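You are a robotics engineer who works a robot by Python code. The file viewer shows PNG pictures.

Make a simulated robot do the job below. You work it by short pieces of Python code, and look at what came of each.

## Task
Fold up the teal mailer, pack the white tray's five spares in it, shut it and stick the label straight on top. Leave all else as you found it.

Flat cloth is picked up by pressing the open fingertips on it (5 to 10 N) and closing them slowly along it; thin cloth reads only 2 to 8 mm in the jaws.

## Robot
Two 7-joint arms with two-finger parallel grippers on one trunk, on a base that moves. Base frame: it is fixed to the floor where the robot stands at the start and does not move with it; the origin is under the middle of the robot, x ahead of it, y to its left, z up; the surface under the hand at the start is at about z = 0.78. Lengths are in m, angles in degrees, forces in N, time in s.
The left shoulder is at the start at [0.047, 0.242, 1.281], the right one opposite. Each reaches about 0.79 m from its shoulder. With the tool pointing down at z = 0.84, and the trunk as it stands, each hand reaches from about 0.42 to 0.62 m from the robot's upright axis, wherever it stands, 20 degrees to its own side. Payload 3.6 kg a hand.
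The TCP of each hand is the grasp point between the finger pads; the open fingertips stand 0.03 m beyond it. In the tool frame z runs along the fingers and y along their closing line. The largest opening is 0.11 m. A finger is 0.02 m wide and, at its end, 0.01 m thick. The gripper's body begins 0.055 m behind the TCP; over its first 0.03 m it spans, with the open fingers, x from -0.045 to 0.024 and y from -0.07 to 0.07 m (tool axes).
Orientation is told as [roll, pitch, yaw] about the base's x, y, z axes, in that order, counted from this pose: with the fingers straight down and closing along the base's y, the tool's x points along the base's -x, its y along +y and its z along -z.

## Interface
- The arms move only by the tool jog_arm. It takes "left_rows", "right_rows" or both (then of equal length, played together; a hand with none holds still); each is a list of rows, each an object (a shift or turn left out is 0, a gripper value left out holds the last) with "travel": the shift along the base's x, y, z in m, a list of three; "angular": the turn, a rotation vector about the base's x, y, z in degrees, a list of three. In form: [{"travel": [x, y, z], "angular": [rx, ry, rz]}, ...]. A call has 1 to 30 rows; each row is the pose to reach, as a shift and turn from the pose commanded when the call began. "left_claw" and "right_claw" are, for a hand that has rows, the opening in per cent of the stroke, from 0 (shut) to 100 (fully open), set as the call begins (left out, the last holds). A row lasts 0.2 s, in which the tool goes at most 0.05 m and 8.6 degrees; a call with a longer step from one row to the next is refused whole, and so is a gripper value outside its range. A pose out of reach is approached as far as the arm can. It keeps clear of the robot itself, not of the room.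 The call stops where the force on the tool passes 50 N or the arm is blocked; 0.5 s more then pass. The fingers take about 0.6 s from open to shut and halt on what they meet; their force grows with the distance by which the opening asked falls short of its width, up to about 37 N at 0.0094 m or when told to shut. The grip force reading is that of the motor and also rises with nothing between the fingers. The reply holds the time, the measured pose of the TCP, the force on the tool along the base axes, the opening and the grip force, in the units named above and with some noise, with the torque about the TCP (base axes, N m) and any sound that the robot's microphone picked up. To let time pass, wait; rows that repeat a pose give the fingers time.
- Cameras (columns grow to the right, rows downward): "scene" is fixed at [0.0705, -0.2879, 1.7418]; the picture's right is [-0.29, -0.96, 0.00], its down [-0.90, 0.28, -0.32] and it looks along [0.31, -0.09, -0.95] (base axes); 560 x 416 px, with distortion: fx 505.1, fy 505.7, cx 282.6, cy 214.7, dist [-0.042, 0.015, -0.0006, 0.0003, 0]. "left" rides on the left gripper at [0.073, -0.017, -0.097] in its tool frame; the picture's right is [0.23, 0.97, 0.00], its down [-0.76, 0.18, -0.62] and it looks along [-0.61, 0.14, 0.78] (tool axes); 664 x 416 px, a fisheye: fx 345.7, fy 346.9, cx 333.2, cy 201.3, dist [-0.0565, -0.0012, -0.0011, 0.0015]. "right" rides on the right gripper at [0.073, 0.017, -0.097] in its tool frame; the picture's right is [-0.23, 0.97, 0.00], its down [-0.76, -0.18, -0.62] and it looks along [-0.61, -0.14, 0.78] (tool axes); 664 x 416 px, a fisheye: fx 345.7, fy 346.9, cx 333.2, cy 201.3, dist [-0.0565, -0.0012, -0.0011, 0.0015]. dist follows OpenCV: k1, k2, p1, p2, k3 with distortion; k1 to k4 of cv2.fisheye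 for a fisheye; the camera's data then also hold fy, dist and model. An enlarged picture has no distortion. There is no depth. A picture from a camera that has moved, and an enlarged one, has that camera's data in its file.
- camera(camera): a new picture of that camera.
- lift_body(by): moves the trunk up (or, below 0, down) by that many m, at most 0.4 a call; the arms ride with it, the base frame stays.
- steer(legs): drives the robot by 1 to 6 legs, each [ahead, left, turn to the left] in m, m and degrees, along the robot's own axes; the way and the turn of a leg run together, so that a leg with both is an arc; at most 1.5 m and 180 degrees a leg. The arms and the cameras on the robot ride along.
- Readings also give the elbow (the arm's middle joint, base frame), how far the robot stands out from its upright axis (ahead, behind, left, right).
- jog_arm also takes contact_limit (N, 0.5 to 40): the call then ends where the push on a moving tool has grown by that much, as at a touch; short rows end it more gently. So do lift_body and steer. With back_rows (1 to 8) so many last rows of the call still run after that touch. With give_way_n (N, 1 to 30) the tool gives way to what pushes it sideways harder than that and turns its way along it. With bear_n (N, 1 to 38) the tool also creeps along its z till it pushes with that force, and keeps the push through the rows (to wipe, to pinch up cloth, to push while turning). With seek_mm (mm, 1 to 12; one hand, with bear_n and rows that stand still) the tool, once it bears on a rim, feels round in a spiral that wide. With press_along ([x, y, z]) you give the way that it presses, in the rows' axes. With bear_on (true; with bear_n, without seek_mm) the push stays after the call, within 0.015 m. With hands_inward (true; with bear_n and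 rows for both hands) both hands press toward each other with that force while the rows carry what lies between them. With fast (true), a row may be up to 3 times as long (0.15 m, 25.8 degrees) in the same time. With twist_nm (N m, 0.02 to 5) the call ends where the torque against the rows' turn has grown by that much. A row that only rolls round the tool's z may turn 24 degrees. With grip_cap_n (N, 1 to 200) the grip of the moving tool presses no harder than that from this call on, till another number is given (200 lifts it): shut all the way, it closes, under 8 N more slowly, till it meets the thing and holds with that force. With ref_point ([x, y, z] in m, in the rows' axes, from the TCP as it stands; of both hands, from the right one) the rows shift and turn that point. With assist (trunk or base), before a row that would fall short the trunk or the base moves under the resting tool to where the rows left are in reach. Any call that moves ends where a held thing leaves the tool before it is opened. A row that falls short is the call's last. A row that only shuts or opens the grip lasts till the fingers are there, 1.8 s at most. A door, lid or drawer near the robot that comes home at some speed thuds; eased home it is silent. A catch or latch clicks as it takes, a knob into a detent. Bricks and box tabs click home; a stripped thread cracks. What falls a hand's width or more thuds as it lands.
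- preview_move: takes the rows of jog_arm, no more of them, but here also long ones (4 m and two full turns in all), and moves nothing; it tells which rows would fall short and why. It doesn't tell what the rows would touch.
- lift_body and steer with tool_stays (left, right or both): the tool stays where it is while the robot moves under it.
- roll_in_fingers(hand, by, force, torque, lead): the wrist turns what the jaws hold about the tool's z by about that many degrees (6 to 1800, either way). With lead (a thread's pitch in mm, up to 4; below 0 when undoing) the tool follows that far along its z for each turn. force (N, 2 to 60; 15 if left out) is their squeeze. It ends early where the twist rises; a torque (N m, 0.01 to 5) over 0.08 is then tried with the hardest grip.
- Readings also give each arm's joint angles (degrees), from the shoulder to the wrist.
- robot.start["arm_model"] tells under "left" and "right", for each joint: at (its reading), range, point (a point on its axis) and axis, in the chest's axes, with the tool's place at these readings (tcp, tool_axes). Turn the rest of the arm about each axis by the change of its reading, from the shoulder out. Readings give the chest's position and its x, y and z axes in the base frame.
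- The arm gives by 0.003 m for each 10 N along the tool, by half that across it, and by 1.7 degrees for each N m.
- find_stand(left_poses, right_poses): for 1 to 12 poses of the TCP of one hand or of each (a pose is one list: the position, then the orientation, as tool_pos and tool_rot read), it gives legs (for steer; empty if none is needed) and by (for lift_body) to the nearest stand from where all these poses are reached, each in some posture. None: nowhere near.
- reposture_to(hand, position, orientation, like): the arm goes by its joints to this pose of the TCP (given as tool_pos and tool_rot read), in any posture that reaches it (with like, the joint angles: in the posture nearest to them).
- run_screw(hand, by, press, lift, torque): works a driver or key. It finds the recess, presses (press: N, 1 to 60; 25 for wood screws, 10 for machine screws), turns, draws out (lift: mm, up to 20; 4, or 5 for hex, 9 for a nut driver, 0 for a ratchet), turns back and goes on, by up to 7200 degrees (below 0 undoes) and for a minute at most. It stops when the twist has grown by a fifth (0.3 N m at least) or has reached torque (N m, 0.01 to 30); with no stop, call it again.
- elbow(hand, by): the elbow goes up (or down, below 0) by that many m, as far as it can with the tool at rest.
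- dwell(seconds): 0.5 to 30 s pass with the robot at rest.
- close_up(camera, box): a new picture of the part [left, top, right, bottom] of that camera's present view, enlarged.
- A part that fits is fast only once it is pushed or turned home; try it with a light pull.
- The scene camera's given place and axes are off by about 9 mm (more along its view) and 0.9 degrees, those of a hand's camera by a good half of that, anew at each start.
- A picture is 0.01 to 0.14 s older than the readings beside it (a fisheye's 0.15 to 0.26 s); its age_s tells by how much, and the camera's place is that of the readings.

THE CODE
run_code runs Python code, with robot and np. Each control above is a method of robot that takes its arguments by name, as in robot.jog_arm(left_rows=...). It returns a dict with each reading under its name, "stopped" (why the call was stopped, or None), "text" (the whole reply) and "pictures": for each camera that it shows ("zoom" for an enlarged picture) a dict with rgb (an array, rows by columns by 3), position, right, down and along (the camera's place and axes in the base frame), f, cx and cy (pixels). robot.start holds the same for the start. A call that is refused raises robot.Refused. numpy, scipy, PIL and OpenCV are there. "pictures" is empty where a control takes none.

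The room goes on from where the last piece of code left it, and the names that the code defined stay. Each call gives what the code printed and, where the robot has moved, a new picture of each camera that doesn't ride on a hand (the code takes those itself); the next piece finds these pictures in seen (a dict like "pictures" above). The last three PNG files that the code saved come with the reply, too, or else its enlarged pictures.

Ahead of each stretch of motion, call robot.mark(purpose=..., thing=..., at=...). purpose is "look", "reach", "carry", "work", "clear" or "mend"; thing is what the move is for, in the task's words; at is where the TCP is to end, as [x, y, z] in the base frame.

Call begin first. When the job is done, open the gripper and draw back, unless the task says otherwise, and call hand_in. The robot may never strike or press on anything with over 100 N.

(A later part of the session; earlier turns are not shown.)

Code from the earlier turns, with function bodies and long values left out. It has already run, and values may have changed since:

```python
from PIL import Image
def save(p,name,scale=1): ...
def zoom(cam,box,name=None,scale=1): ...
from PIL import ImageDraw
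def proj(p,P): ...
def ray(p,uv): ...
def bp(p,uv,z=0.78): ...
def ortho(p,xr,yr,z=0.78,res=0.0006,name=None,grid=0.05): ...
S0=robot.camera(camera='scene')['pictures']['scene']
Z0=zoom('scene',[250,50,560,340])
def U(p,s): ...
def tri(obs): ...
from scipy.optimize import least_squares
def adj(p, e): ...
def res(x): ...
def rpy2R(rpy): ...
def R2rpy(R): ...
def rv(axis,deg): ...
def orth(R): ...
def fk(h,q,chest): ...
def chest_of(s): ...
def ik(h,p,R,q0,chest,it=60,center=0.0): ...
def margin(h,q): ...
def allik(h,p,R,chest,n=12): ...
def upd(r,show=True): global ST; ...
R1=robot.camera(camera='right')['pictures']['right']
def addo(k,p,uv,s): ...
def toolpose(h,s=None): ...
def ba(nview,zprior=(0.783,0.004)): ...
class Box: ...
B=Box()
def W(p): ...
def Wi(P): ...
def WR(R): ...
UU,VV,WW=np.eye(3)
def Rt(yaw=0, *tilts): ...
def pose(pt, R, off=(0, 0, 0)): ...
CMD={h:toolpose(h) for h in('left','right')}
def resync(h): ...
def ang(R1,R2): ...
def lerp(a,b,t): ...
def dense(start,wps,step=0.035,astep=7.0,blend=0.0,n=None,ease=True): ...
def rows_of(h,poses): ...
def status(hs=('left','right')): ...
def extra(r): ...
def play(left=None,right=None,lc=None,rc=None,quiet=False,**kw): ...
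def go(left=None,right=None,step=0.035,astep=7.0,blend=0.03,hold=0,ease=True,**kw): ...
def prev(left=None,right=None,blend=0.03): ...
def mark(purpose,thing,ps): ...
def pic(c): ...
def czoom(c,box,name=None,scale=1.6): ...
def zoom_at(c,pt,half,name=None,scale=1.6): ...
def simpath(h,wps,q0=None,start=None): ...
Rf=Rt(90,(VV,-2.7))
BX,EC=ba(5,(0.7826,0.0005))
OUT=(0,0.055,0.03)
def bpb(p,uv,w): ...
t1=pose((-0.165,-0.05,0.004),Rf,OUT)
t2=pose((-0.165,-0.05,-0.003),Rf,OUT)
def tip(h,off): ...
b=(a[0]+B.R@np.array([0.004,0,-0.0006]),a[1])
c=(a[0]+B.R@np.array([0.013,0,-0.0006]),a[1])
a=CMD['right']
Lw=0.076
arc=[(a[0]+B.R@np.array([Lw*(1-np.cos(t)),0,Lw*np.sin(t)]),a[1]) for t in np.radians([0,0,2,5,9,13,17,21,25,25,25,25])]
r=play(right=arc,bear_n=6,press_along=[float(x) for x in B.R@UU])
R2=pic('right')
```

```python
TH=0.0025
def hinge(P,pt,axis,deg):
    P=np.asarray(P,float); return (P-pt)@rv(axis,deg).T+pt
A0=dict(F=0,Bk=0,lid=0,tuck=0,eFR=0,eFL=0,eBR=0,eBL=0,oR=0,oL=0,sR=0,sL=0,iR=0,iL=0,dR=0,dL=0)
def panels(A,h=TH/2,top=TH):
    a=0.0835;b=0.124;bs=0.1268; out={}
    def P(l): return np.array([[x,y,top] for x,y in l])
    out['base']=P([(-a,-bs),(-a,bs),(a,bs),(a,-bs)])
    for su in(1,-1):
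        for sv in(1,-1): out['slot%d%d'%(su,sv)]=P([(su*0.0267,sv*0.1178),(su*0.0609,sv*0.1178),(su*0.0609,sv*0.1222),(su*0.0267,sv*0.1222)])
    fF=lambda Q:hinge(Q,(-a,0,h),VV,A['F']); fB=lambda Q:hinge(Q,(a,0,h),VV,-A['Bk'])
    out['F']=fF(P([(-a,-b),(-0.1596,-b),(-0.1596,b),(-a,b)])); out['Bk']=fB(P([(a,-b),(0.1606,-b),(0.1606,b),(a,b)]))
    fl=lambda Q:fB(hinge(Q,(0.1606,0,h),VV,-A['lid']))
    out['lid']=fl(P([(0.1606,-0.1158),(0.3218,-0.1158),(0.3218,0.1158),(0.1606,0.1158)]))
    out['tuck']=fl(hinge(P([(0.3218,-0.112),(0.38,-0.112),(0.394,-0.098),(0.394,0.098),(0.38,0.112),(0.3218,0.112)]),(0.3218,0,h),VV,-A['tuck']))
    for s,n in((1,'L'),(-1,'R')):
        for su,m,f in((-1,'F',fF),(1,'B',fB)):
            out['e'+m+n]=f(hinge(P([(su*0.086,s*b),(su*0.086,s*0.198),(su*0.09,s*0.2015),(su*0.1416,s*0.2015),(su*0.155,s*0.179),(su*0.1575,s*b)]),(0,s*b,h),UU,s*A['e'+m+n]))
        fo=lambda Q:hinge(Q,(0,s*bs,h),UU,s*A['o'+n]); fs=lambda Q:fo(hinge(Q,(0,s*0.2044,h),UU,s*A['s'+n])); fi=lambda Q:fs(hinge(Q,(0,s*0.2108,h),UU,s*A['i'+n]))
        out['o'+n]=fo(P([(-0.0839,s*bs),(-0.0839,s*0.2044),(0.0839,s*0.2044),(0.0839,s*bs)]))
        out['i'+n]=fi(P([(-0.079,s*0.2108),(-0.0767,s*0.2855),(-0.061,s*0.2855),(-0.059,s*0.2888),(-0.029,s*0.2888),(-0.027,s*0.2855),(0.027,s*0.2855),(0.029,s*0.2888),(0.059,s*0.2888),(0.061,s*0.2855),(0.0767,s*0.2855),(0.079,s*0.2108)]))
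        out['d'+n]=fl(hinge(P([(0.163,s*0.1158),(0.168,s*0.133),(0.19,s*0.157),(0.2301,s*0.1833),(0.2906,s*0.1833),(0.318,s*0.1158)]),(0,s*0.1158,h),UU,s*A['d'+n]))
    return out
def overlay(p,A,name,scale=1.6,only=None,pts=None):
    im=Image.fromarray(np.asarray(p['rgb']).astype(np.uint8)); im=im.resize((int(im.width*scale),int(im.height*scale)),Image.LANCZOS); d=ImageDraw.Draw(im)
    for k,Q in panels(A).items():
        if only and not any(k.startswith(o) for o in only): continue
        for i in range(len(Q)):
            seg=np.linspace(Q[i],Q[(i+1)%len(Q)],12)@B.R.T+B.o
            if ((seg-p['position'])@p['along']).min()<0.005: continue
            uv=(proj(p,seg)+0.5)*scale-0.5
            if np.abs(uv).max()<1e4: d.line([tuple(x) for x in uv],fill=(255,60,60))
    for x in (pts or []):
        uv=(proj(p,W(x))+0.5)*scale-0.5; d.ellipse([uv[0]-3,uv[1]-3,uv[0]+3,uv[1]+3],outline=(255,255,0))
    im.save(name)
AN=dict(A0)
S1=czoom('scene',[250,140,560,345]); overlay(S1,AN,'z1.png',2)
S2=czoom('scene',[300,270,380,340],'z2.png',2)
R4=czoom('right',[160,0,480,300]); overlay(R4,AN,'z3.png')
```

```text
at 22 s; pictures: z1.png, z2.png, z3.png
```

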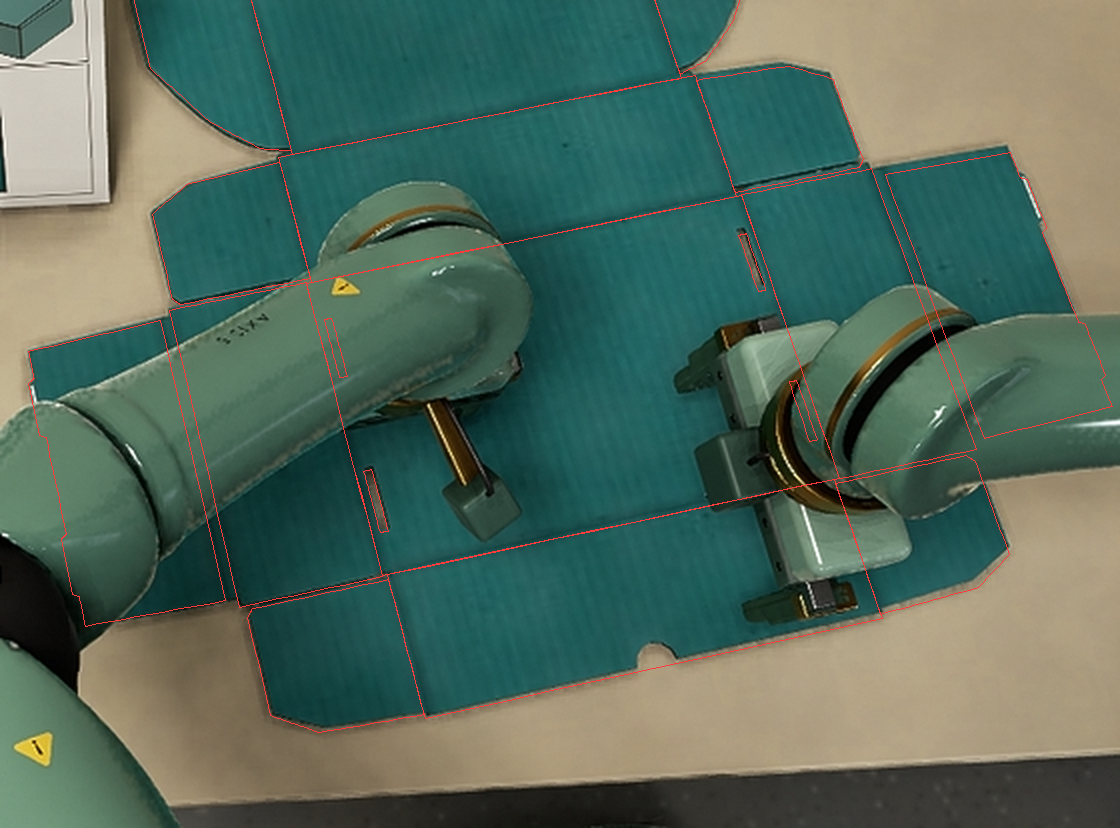

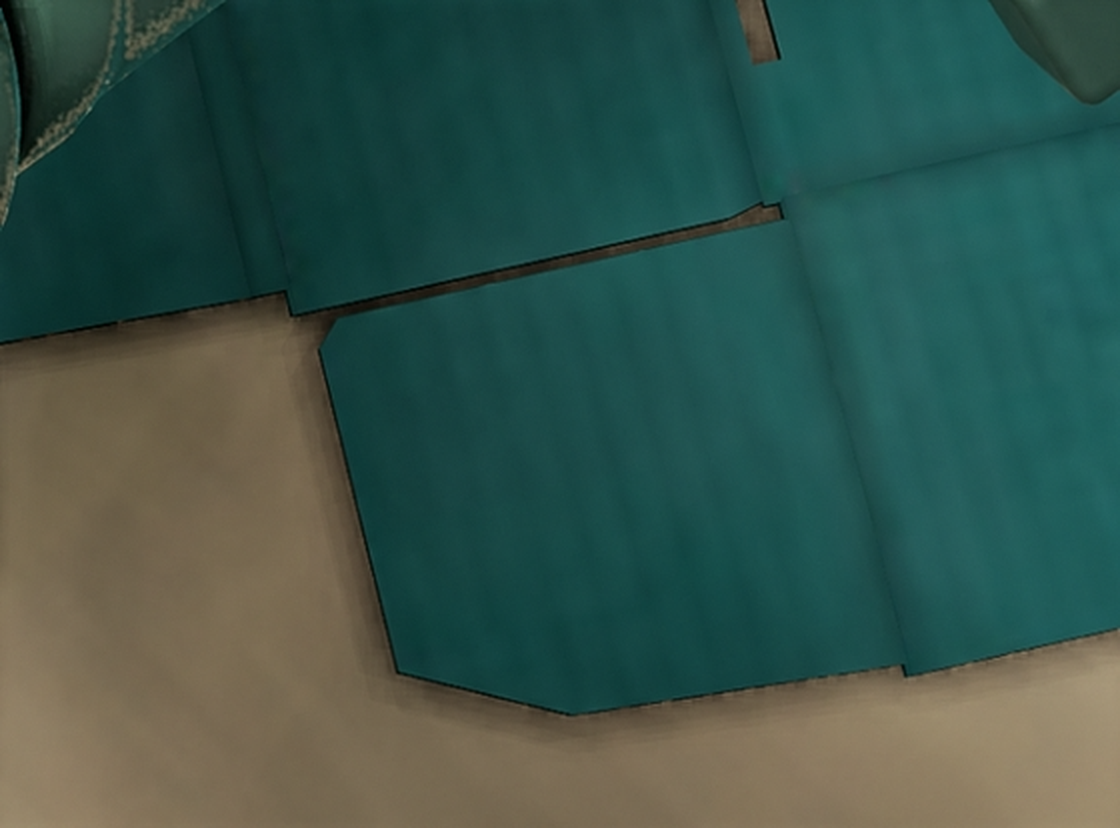

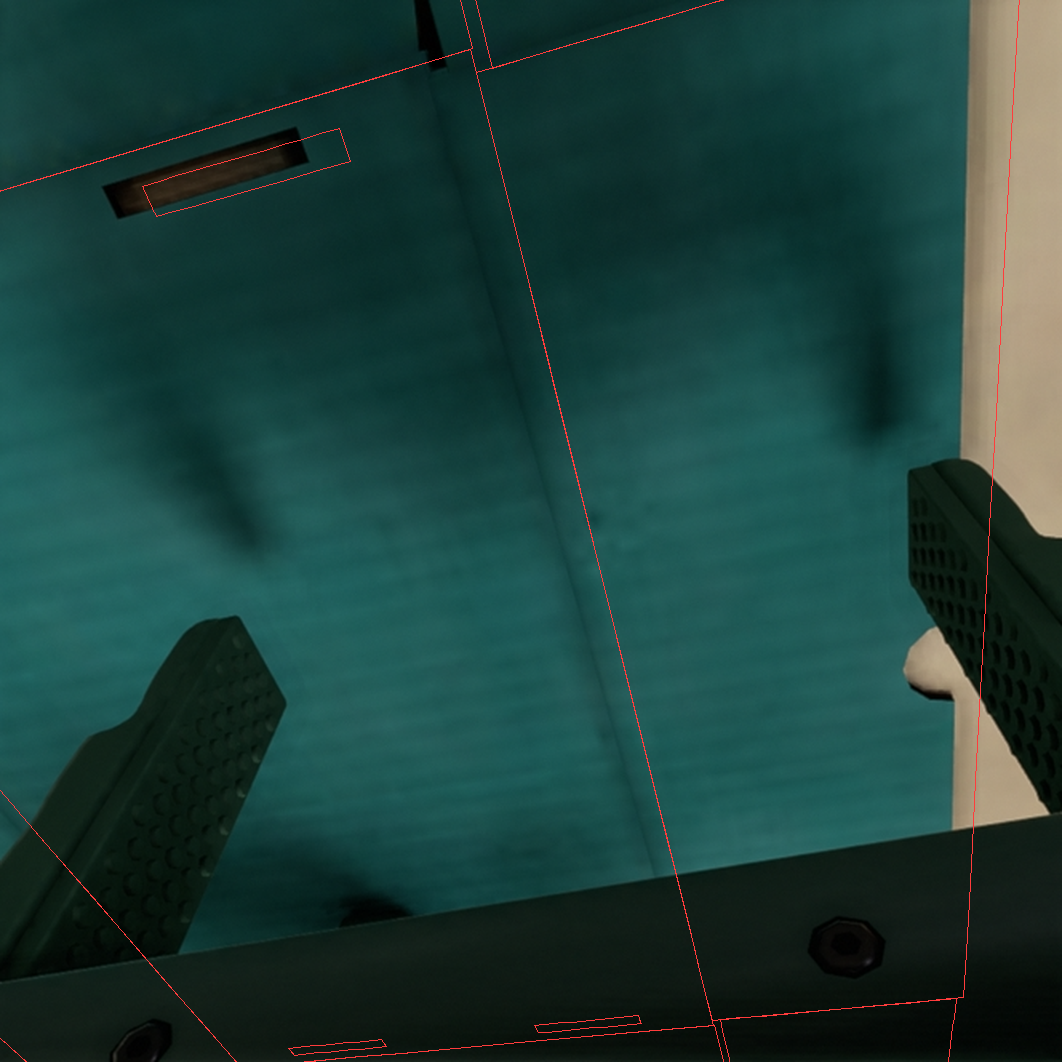

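```python
from scipy.ndimage import map_coordinates
def tealness(rgb):
    f=np.asarray(rgb).astype(float)+3
    return (f[...,1]-f[...,0])/(f[...,1]+f[...,0])
def fitbox(ps,A,free=(),only=None,pose_free=True,search=(10,5,3),apply=True):
    A=dict(A); x=np.r_[0,0,0,[A[k] for k in free]]
    def model(x):
        a=dict(A); a.update(zip(free,x[3:])); P=panels(a); R=B.R@rv(WW,x[2]); o=B.o+B.R@np.array([x[0],x[1],0])/1000
        S=[];T=[]
        for k,Q in P.items():
            if k.startswith('slot') or (only and not any(k.startswith(o_) for o_ in only)): continue
            Q0=panels(A0)[k] if False else Q
            for i in range(len(Q)):
                if k[0]=='d' and i<3 or k=='tuck' and i in(1,3): continue
                a_,b_=Q[i],Q[(i+1)%len(Q)]; n=int(round(np.linalg.norm(b_-a_),4)/0.00613)
                for t in (np.arange(n)+0.5)/max(n,1): S.append(a_+(b_-a_)*t); T.append((b_-a_)/np.linalg.norm(b_-a_))
        return np.array(S)@R.T+o,np.array(T)@R.T
    for sr in search:
        S,T=model(x); M=[]
        for p in ps:
            te=tealness(p['rgb']); H,Wd=te.shape; uv=proj(p,S); d=proj(p,S+0.001*T)-uv; d/=np.linalg.norm(d,axis=1)[:,None]+1e-9; n=np.stack([-d[:,1],d[:,0]],1)
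            ss=np.arange(-sr-2,sr+2.01,0.5); idx=[];tgt=[]
            for i in range(len(S)):
                if not(sr+3<uv[i,0]<Wd-sr-3 and sr+3<uv[i,1]<H-sr-3): continue
                q=uv[i]+ss[:,None]*n[i]; pr=map_coordinates(te,[q[:,1],q[:,0]],order=1)
                a_,b_=pr[:3].mean(),pr[-3:].mean()
                if not(max(a_,b_)>0.33 and min(a_,b_)<-0.02): continue
                mid=(a_+b_)/2; cr=np.where(np.diff(np.sign(pr-mid))!=0)[0]
                if len(cr)!=1: continue
                j=cr[0]; s=ss[j]+0.5*(mid-pr[j])/(pr[j+1]-pr[j]); idx.append(i); tgt.append(uv[i]+s*n[i])
            if idx: M.append((p,np.array(idx),np.array(tgt),n[idx]))
        def res(x):
            S,_=model(x); o=[((proj(p,S[i])-t)*n).sum(1) for p,i,t,n in M]
            return np.concatenate(o+[x[:3]/(30 if pose_free else 1e-3),(x[3:]-[A[k] for k in free])/30])
        so=least_squares(res,x,loss='soft_l1',f_scale=0.7,diff_step=None,max_nfev=12); x=so.x
    print('fit du,dv(mm),dyaw',x[:3].round(2),dict(zip(free,x[3:].round(1))),'n',[len(m[1]) for m in M],'rms',np.std(so.fun).round(2))
    if apply:
        B.o=B.o+B.R@np.array([x[0],x[1],0])/1000; B.R=B.R@rv(WW,x[2]); A.update(zip(free,x[3:]))
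    return A
fitbox([adj(Z0,EC['scene'])],AN,apply=False)
S1=czoom('scene',[250,50,560,345])
fitbox([S1],AN,apply=False)
fitbox([R4],AN,apply=False,search=(40,10,4))
```

```text
fit du,dv(mm),dyaw [0.05 0.81 0.05] {} n [212] rms 0.74
fit du,dv(mm),dyaw [2.53 0.25 0.44] {} n [243] rms 0.65
fit du,dv(mm),dyaw [ 5.23  0.03 -0.37] {} n [7] rms 1.91
at 22 s; pictures: 061_zoom.png
```

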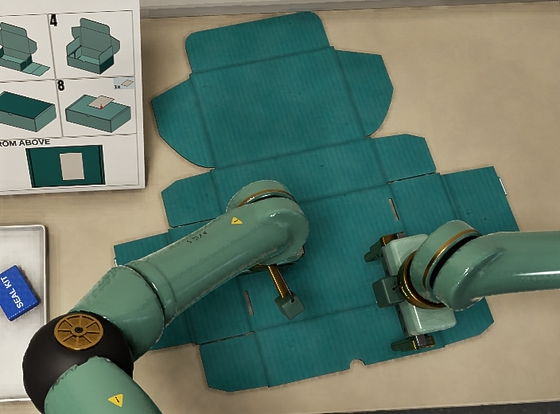

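```python
fitbox([S1],AN)
def meanF(r,h): 
    return (B.R.T@np.array(r.get(h+'_mean force',r[h+'_force']))).round(2)
Rf=Rt(90,(VV,-1.9))
mark('mend','teal mailer (front wall edge, after it slipped off)',pose((-0.157,-0.027,0.0),Rf,OUT))
r=go(right=[pose((-0.164,-0.03,0.016),Rf,OUT),pose((-0.163,-0.027,0.003),Rf,OUT)],step=0.015,blend=0.008)
r=play(right=[pose((-0.162,-0.027,0.0005),Rf,OUT),pose((-0.161,-0.027,-0.001),Rf,OUT)]+[pose((-0.160,-0.027,-0.001),Rf,OUT)]*3)
print(tip('right',OUT),meanF(r,'right'),meanF(r,'left'))
R3=zoom_at('right',tip('right',OUT),40,'z1.png')
```

```text
fit du,dv(mm),dyaw [2.53 0.25 0.44] {} n [243] rms 0.65
  >> right joints allow a turn about the tool's z of: [180.0, -200.0]
right uvw [-0.1086 -0.0275  0.036 ] rpy [-1.5  0.3 90. ] F [ 0.  -0.3  0.5] M [0.   0.   0.03] grip 0.1099 0.1 err [ 0.4 -0.5  1.2] q [ 49  16 -90  95  74 -99  22]
  >> right joints allow a turn about the tool's z of: [180.0, -200.0]
right uvw [-0.107  -0.0267  0.0324] rpy [-1.4  0.1 90.2] F [-1.3  0.6  2.6] M [0.01 0.14 0.03] grip 0.1099 0.1 err [-1.   0.3  1.6] q [ 49  16 -90  94  74 -98  21]
[-0.1612492  -0.02694979  0.00106523] [-1.58 -0.1   2.47] [-0.84  2.05 22.  ]
at 25 s; pictures: scene, z1.png
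```

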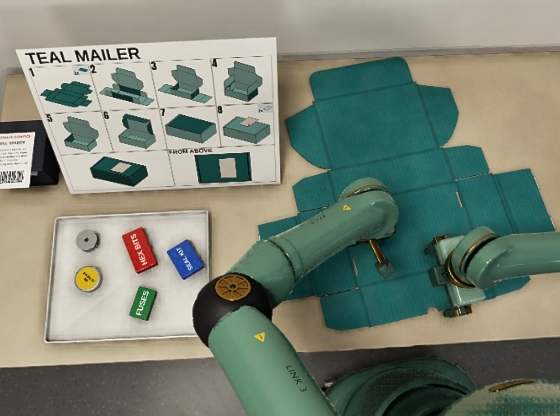

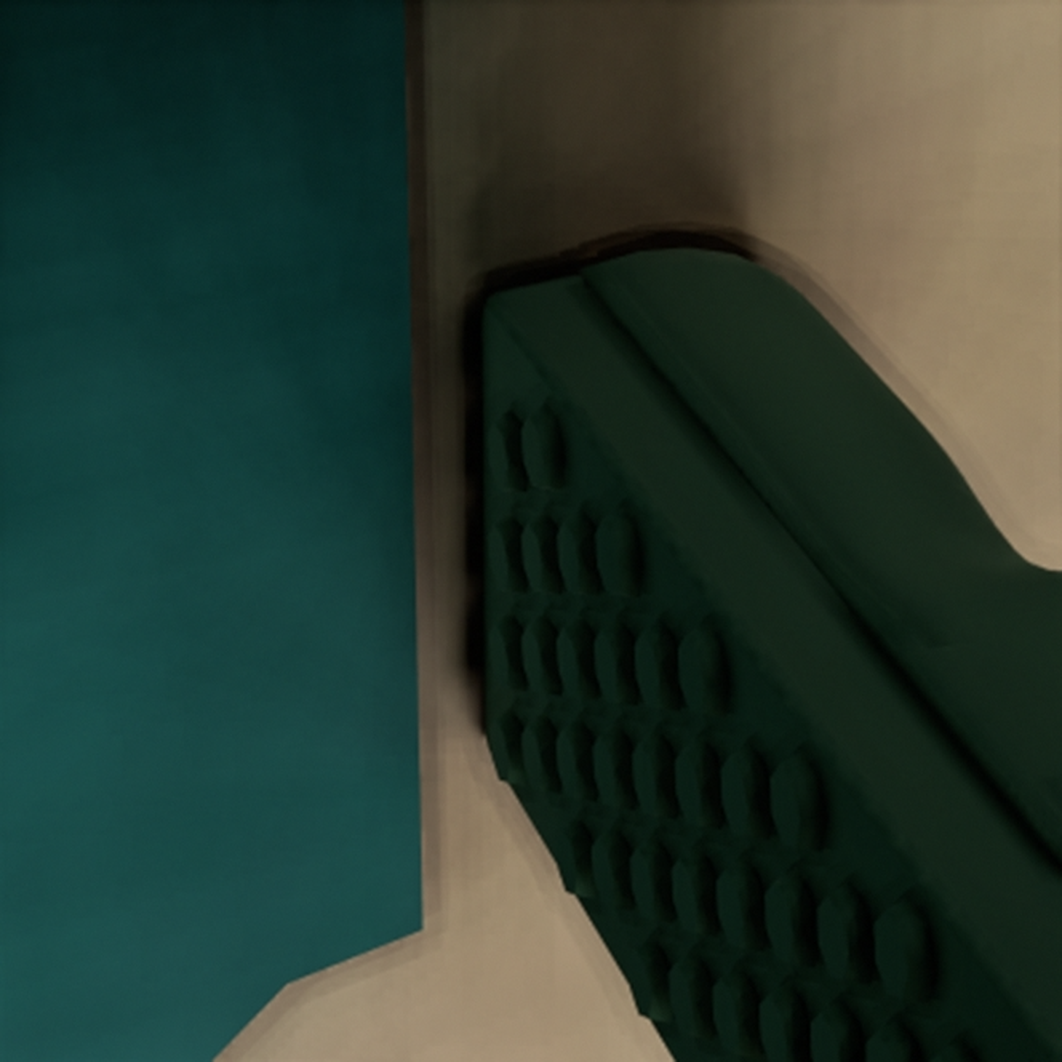

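```python
mark('work','teal mailer (front wall)',pose((-0.095,-0.027,0.075),Rf,OUT))
r=play(right=[pose((-0.157,-0.027,-0.001),Rf,OUT)]+[pose((-0.1555,-0.027,-0.001),Rf,OUT)]*3)
print(tip('right',OUT),meanF(r,'right'),meanF(r,'left')); status(['left'])
R3=zoom_at('right',tip('right',OUT),40,'z1.png')
```

```text
>> right joints allow a turn about the tool's z of: [180.0, -200.0]
right uvw [-0.105  -0.0268  0.0317] rpy [-1.4  0.2 90.2] F [-7.2 -2.7  3.6] M [-0.02  0.09  0.02] grip 0.1099 0.5 err [-3.5  0.2  0.9] q [ 49  15 -89  93  74 -98  20]
[-0.15923909 -0.02700986  0.00036538] [-6.97 -2.21  3.5 ] [-0.1   1.84 21.41]
left uvw [0.0003 0.1229 0.0334] rpy [ 0.  -0.3 -0. ] F [ 0.3  2.3 21.7] M [0.14 0.04 0.19] grip 0.11 0.1 err [1.8 1.3 8.2] q [  66   25 -101   82   87  -76   87]
at 25 s; pictures: scene, z1.png
```

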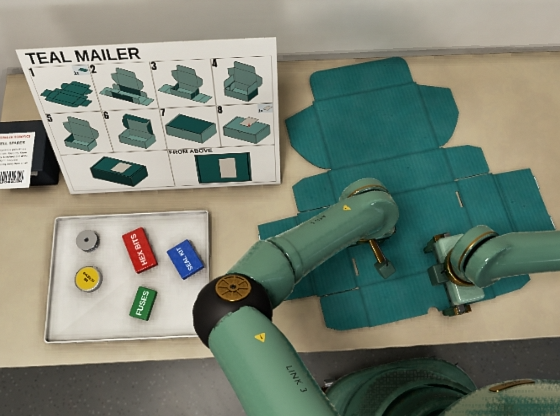

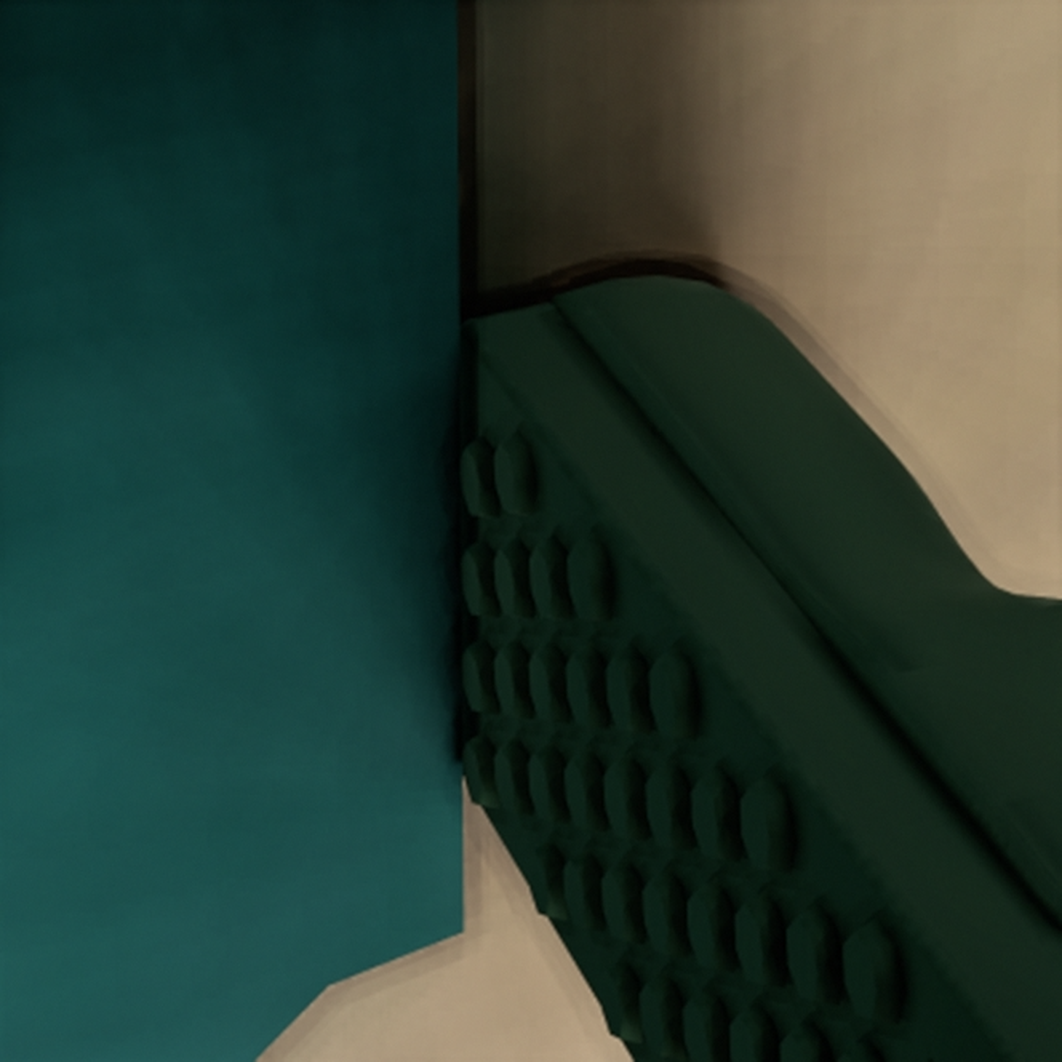

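```python
def arcF(th,Rc): t=np.radians(th); return (-0.0835-Rc*np.cos(t),-0.027,0.0011+Rc*np.sin(t))
r=play(right=[pose(arcF(th,Rc),Rf,OUT) for th,Rc in [(3,0.0722),(13,0.0726),(27,0.0732),(42,0.0737),(56,0.074),(68,0.0738),(75,0.0735)]])
print(tip('right',OUT),meanF(r,'right'),meanF(r,'left')); status(['left'])
R3=zoom_at('right',tip('right',OUT),40,'z1.png'); R2=pic('right'); save(R2,'r.png',1.5)
```

```text
>> right joints allow a turn about the tool's z of: [150.0, -190.0]
right uvw [-0.0496 -0.026   0.103 ] rpy [-1.7  0.2 89.8] F [0. 0. 0.] M [0.04 0.01 0.  ] grip 0.1099 0.2 err [-1.1  1.  -0.9] q [  58   15  -85   94   87 -106   20]
[-0.10368874 -0.02586573  0.07138175] [0. 0. 0.] [-0.75  2.54 23.2 ]
left uvw [0.0004 0.1212 0.0338] rpy [ 0.  -0.2  0.1] F [-0.7  2.5 23.2] M [0.12 0.07 0.27] grip 0.11 0.0 err [ 1.8 -0.4  8.6] q [  66   25 -101   82   87  -76   87]
at 27 s; pictures: scene, z1.png, r.png
```

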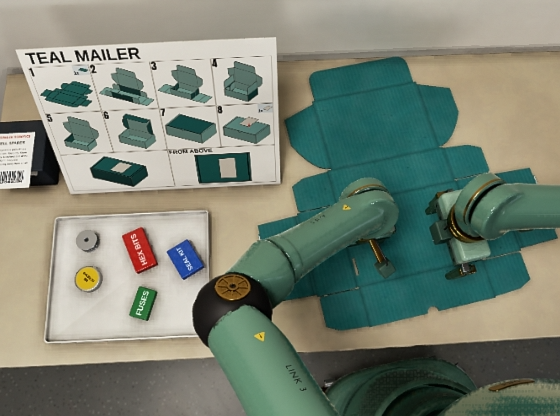

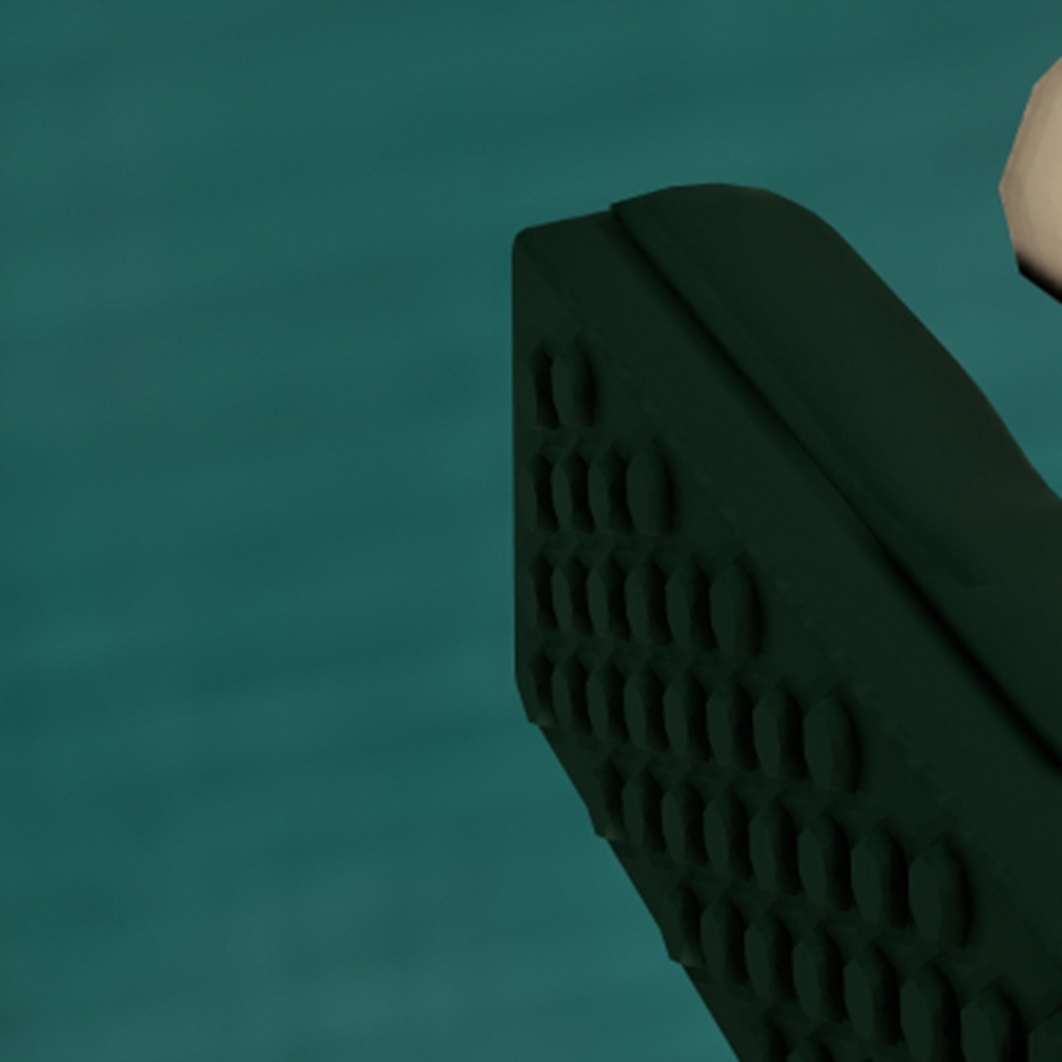

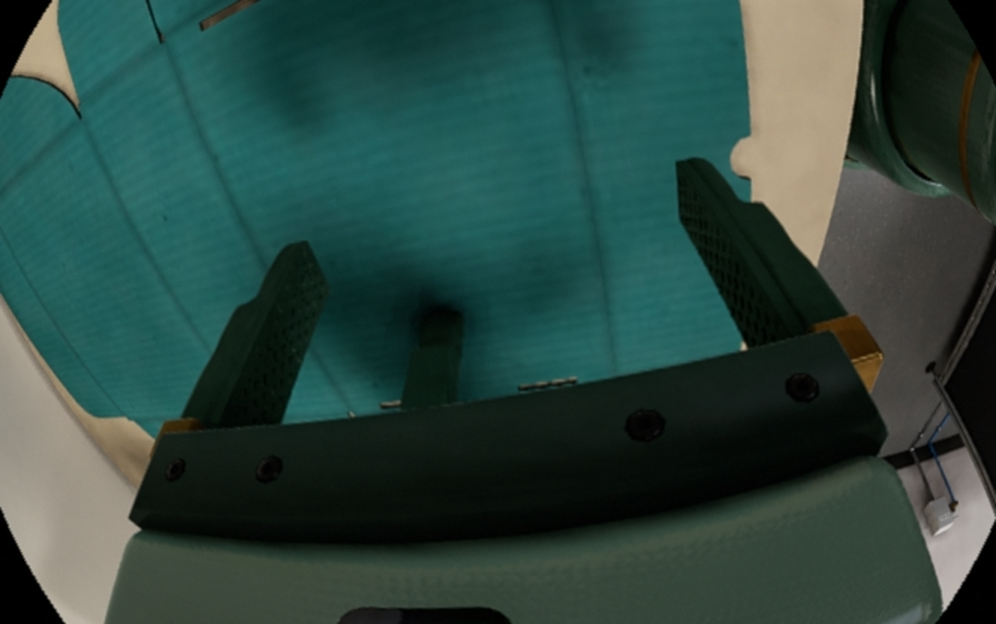

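```python
S1=czoom('scene',[250,50,560,345]); fitbox([S1],AN)
Rf=Rt(90,(VV,-3.0))
mark('mend','teal mailer (front wall edge, after it slipped off)',pose((-0.157,-0.027,0.0),Rf,OUT))
r=go(right=[pose((-0.165,-0.027,0.025),Rf,OUT),pose((-0.163,-0.027,0.002),Rf,OUT)],step=0.025,blend=0.012)
r=play(right=[pose((-0.161,-0.027,-0.0005),Rf,OUT),pose((-0.158,-0.027,-0.0008),Rf,OUT)]+[pose((-0.1555,-0.027,-0.0008),Rf,OUT)]*3)
print(tip('right',OUT),meanF(r,'right'),meanF(r,'left'))
R3=zoom_at('right',tip('right',OUT),40,'z1.png')
mark('work','teal mailer (front wall)',pose((-0.157,-0.027,0.005),Rf,OUT))
r=play(right=[pose((-0.1555,-0.027,0.002),Rf,OUT)]+[pose((-0.1555,-0.027,0.004),Rf,OUT)]*3)
print(tip('right',OUT),meanF(r,'right'),meanF(r,'left'))
R3=zoom_at('right',tip('right',OUT),40,'z2.png')
```

```text
fit du,dv(mm),dyaw [ 0.5  -0.1   0.12] {} n [259] rms 0.65
  >> right joints allow a turn about the tool's z of: [180.0, -200.0]
right uvw [-0.1098 -0.0257  0.0346] rpy [-2.8 -0.1 89.8] F [-0.5  1.1  0.3] M [0.03 0.01 0.  ] grip 0.1099 0.3 err [-0.2  1.3 -0.2] q [ 49  16 -90  96  73 -99  22]
  >> right joints allow a turn about the tool's z of: [180.0, -200.0]
right uvw [-0.1051 -0.0253  0.032 ] rpy [-1.9 -0.2 89.9] F [-8.2 -0.9  2.4] M [-0.06  0.37  0.07] grip 0.1099 0.0 err [-2.9  1.7 -0. ] q [ 49  16 -90  94  74 -98  20]
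[-0.15902801 -0.02510802  0.00019315] [-7.42 -1.24  2.59] [ 0.72  1.91 20.86]
  >> right joints allow a turn about the tool's z of: [180.0, -200.0]
right uvw [-0.105  -0.0266  0.0358] rpy [-2.4  0.  90. ] F [-5.5 -1.1  0.6] M [-0.01  0.12  0.05] grip 0.1099 0.2 err [-2.9  0.4 -1. ] q [ 50  16 -90  94  74 -98  21]
[-0.15872488 -0.0266167   0.00352315] [-6.04 -0.81 -0.3 ] [ 0.26  1.3  21.14]
at 31 s; pictures: scene, z1.png, z2.png
```

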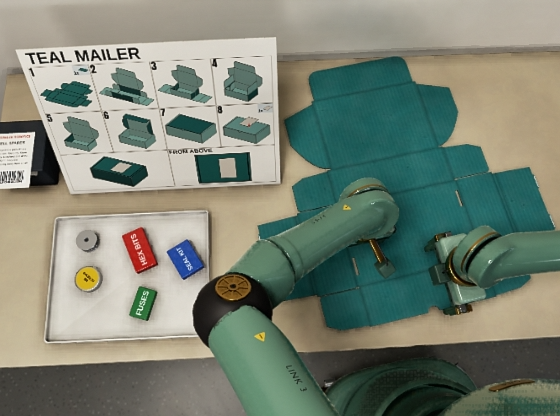

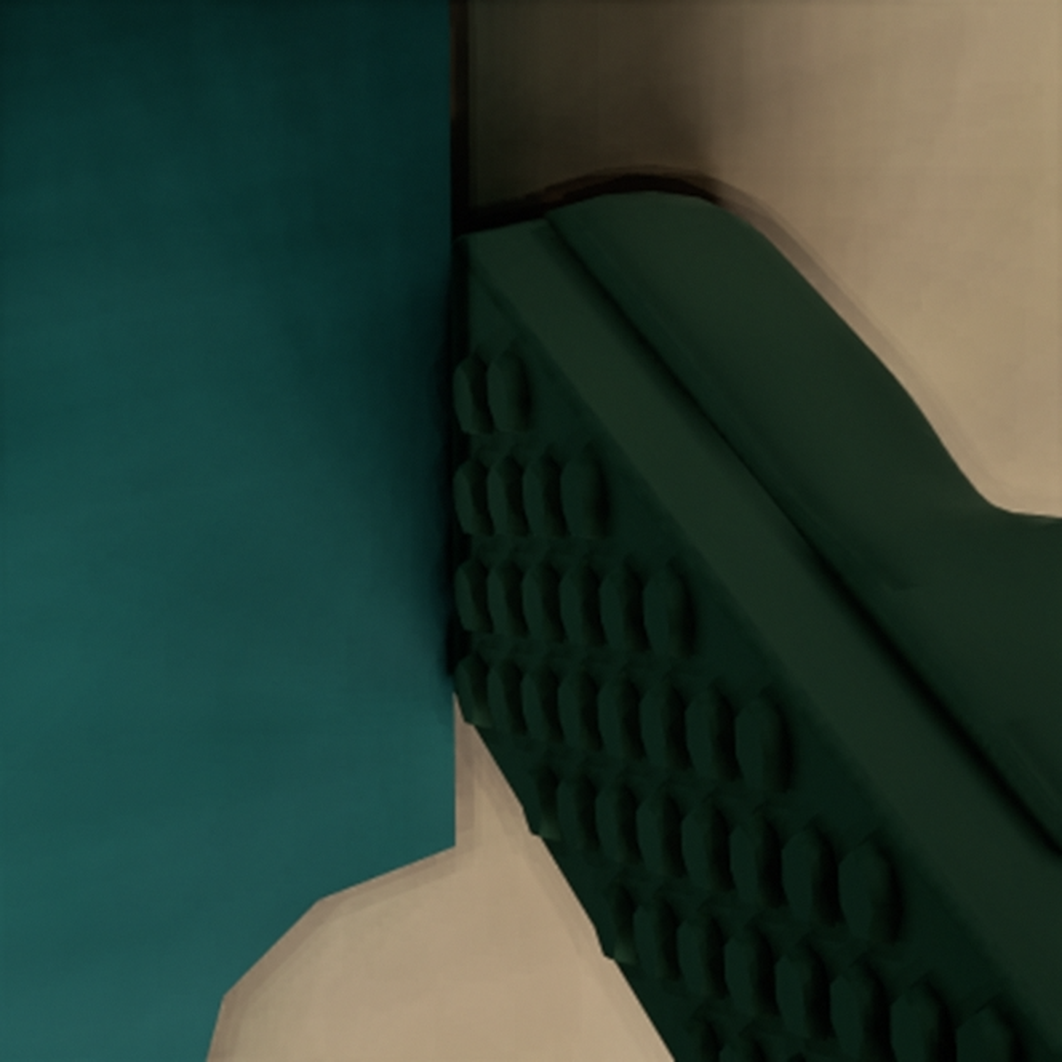

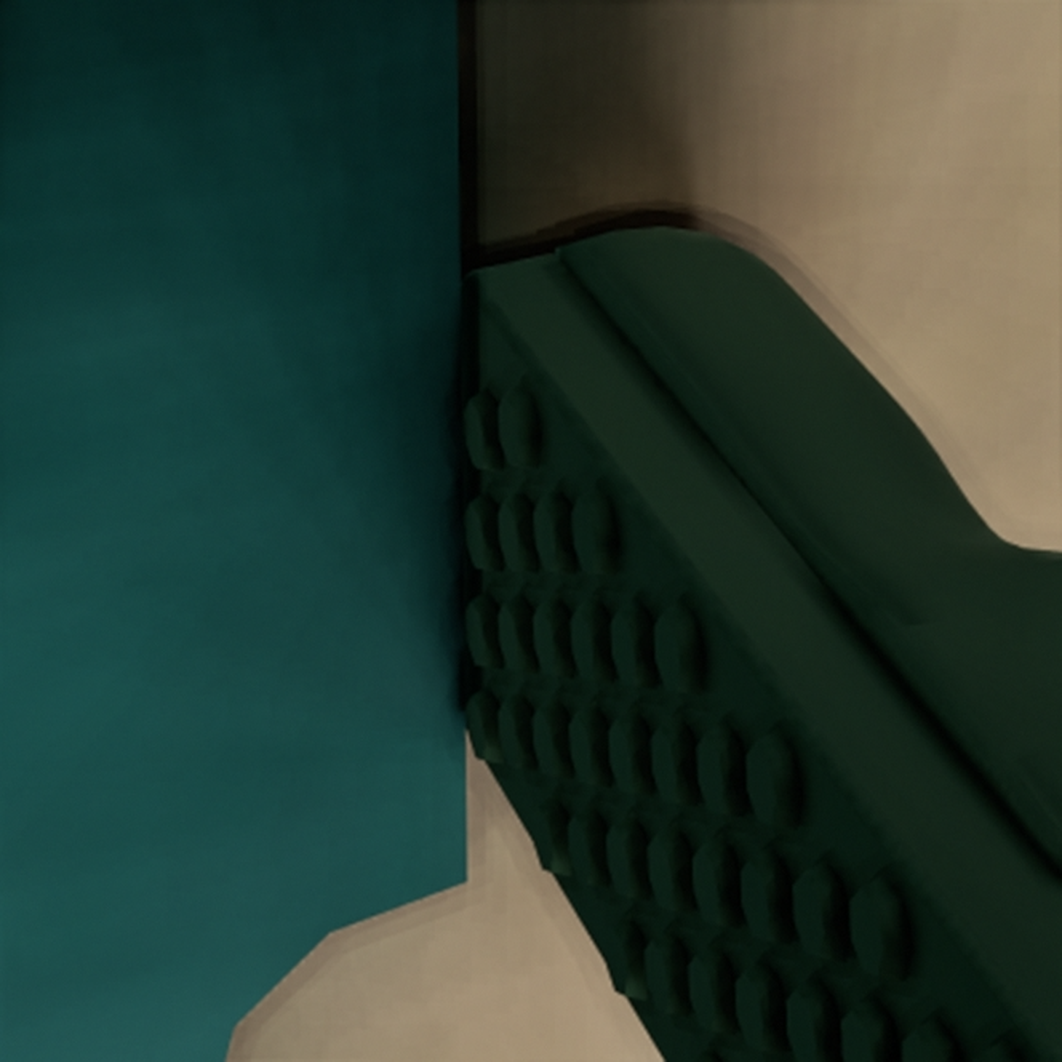

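```python
def arcF(th,Rc): t=np.radians(th); return (-0.0835-Rc*np.cos(t),-0.027,0.0016+Rc*np.sin(t))
for i,th in enumerate([9,17]):
    r=play(right=[pose(arcF(th-4,0.0721),Rf,OUT)]+[pose(arcF(th,0.0721),Rf,OUT)]*3)
    F=meanF(r,'right'); t=np.radians(th)
    print(th,tip('right',OUT),F,'radial',round(-F[0]*np.cos(t)+F[2]*np.sin(t),2),'tang',round(-F[0]*np.sin(t)-F[2]*np.cos(t),2))
    R3=zoom_at('right',tip('right',OUT),40,'z%d.png'%(i+1))
    if abs(F[0])<2: break
```

```text
>> right joints allow a turn about the tool's z of: [180.0, -200.0]
right uvw [-0.1021 -0.0261  0.0452] rpy [-2.9  0.  89.9] F [0.8 1.  0. ] M [0. 0. 0.] grip 0.1099 0.0 err [-0.7  0.9 -0.5] q [  50   16  -90   96   75 -100   22]
9 [-0.15547361 -0.02603988  0.01245581] [-0.95  0.1  -0.14] radial 0.92 tang 0.29
at 32 s; pictures: scene, z1.png
```

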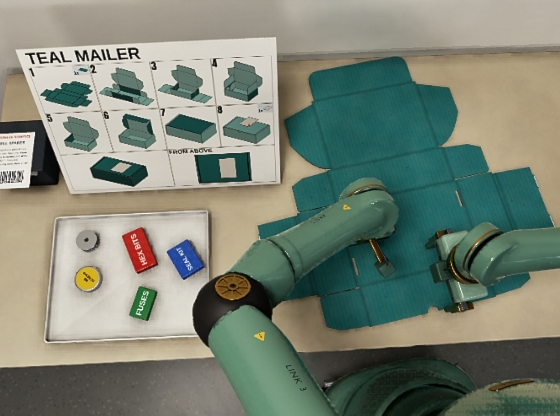

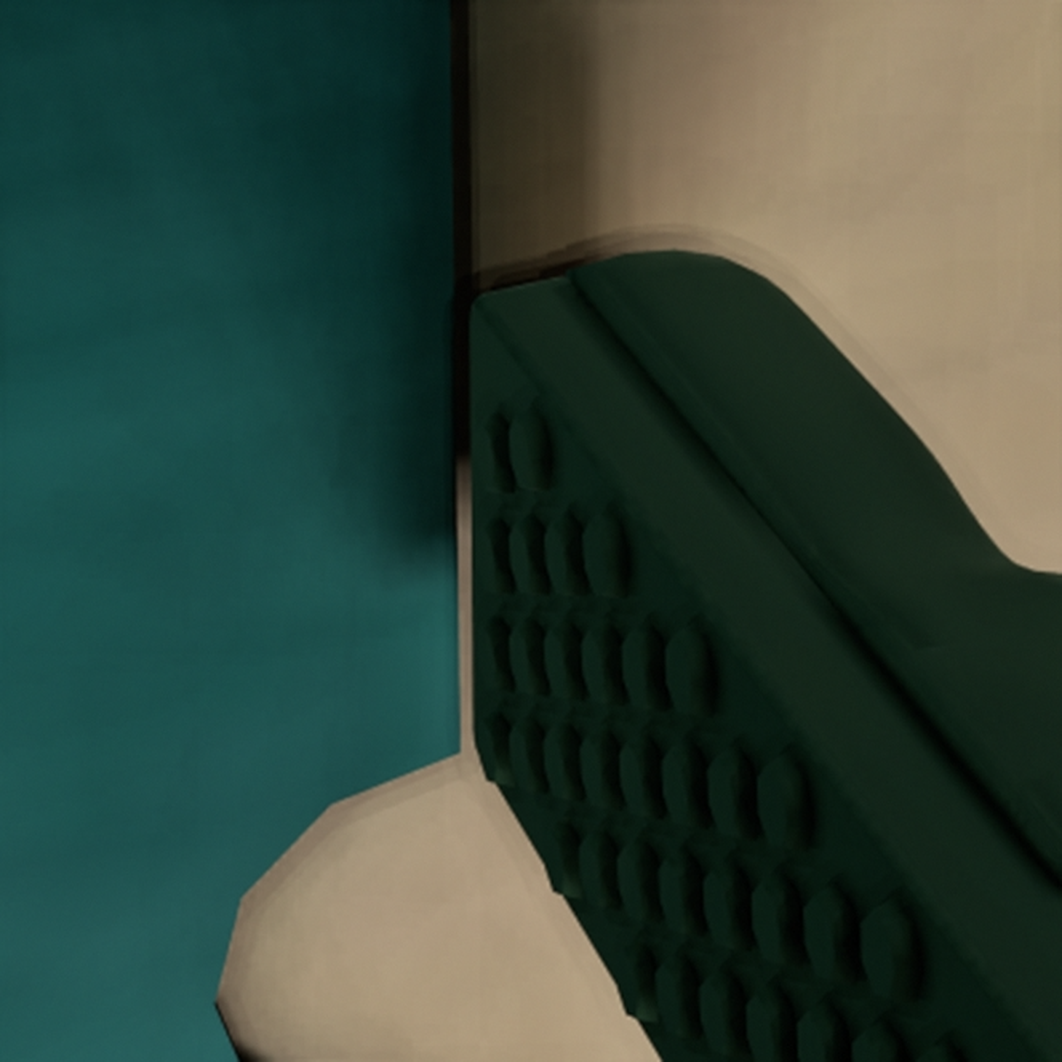

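```python
S1=czoom('scene',[250,50,560,345]); fitbox([S1],AN)
def arcF(th,Rc,v=0.027): t=np.radians(th); return (-0.0835-Rc*np.cos(t),v,0.0016+Rc*np.sin(t))
prev(right=[pose((-0.165,0.0,0.012),Rf,OUT),pose((-0.163,0.027,0.002),Rf,OUT)]+[pose(arcF(t,0.074),Rf,OUT) for t in (0,15,30,45,60)],blend=0)
S0c=adj(S0,EC['scene'])
for uv in [(20,367),(150,361),(300,354),(560,341)]: print(bpb(S0c,uv,0).round(3))
for uv in [(380,5),(400,140),(430,300),(452,400)]: print(bpb(adj(R1,EC['right']),U(uv,1.5),0).round(3))
```

```text
fit du,dv(mm),dyaw [ 0.76 -0.06  0.2 ] {} n [238] rms 0.71
preview: every row is in reach
[-0.09   0.763  0.   ]
[-0.131  0.529  0.   ]
[-0.178  0.26   0.   ]
[-0.265 -0.215  0.   ]
[-0.157 -0.45   0.   ]
[-0.063 -0.466  0.   ]
[ 0.072 -0.489  0.   ]
[ 0.192 -0.509  0.   ]
at 32 s; pictures: scene, 089_zoom.png
```

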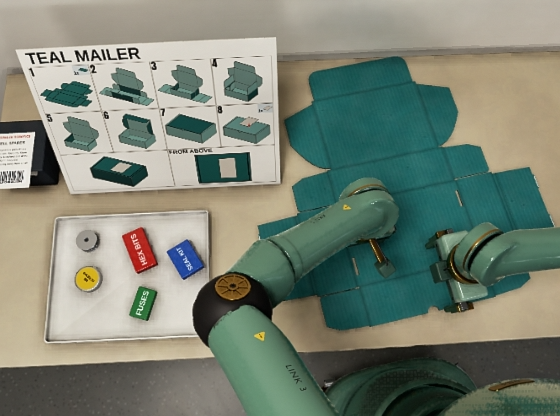

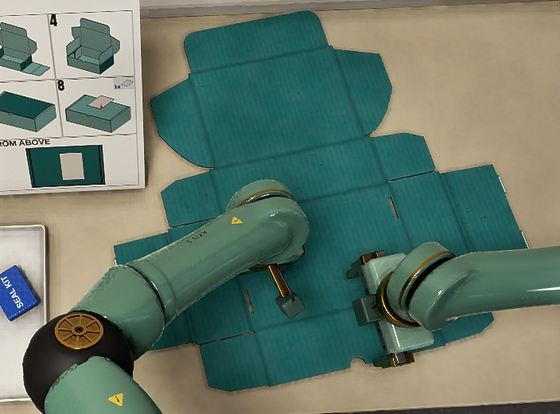

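```python
mark('mend','teal mailer (front wall edge, after it slipped off)',pose((-0.157,0.027,0.0),Rf,OUT))
play(left=[CMD['left']]*3,bear_n=32,bear_on=True)
Rf=Rt(90,(VV,-3.3))
r=go(right=[pose((-0.165,0.0,0.012),Rf,OUT),pose((-0.164,0.027,0.003),Rf,OUT),pose((-0.161,0.027,-0.0005),Rf,OUT),pose((-0.155,0.027,-0.0008),Rf,OUT)],step=0.012,blend=0.004,hold=2)
print(tip('right',OUT),meanF(r,'right'),meanF(r,'left'))
mark('work','teal mailer (front wall)',pose(arcF(45,0.075),Rf,OUT))
def liftF(th0,ths,N=12):
    a=CMD['right']; L=0.0755; t0=np.radians(th0)
    P=[(a[0]+B.R@np.array([L*(np.cos(t0)-np.cos(t)),0,L*(np.sin(t)-np.sin(t0))]),Rf_w) for t in np.radians(ths)]
    tm=np.radians(np.mean([th0,ths[-1]]))
    r=play(right=P,bear_n=N,press_along=[float(x) for x in B.R@np.array([np.cos(tm),0,-np.sin(tm)])])
    F=meanF(r,'right'); q=tip('right',OUT); t=np.arcsin((q[2]-0.0004)/L)
    print('theta',np.degrees(t).round(1),q.round(4),F,'radial',round(-F[0]*np.cos(t)+F[2]*np.sin(t),2),'tang',round(-F[0]*np.sin(t)-F[2]*np.cos(t),2))
    return F,np.degrees(t)
Rf_w=WR(Rf)
F,th=liftF(0,[0,0,0,3,6,6,6,6])
R3=zoom_at('right',tip('right',OUT),40,'z1.png')
if F[0]<-5:
    F,th=liftF(th,[10,14,14,14,14])
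    R3=zoom_at('right',tip('right',OUT),40,'z2.png')
```

```text
>> left joints allow a turn about the tool's z of: [250.0, -80.0]
left uvw [0.0002 0.1212 0.0337] rpy [-0.1 -0.2 -0.2] F [-2.5  3.7 32.7] M [0.16 0.14 0.33] grip 0.1099 0.0 err [-0.4  0.6  9.8] q [  66   25 -101   82   87  -76   87]
  >> right joints allow a turn about the tool's z of: [170.0, -200.0]
right uvw [-0.1041  0.0275  0.0336] rpy [-2.6  0.2 90.1] F [-7.1 -1.4  2.1] M [-0.05  0.36  0.14] grip 0.1099 0.2 err [-2.3  0.5  1.3] q [ 50   6 -90  85  73 -99  22]
[-0.15765852  0.02728412  0.00113612] [-6.2  -1.62  2.86] [-1.73  4.54 31.62]
  >> right joints allow a turn about the tool's z of: [170.0, -200.0]
right uvw [-0.1038  0.0291  0.0383] rpy [-2.5  0.5 90.2] F [-9.9 -3.1 -1.3] M [-0.17  0.31  0.19] grip 0.1099 0.6 err [-1.5 -0.5 -0.3] q [  50    6  -90   86   75 -100   22]
theta 4.2 [-0.1575  0.0286  0.0059] [-11.17  -3.89  -0.62] radial 11.09 tang 1.44
  >> right joints allow a turn about the tool's z of: [170.0, -130.0]
right uvw [-0.0901  0.0284  0.0515] rpy [-3.7 -0.3 89.7] F [0.1 0.  0.1] M [ 0.   -0.04 -0.01] grip 0.1099 0.0 err [0. 0. 0.] q [  52    6  -89   87   75 -100   23]
theta 13.5 [-0.143   0.0288  0.018 ] [ 0.14  0.33 -0.14] radial -0.17 tang 0.1
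at 38 s; pictures: scene, z1.png, z2.png
```

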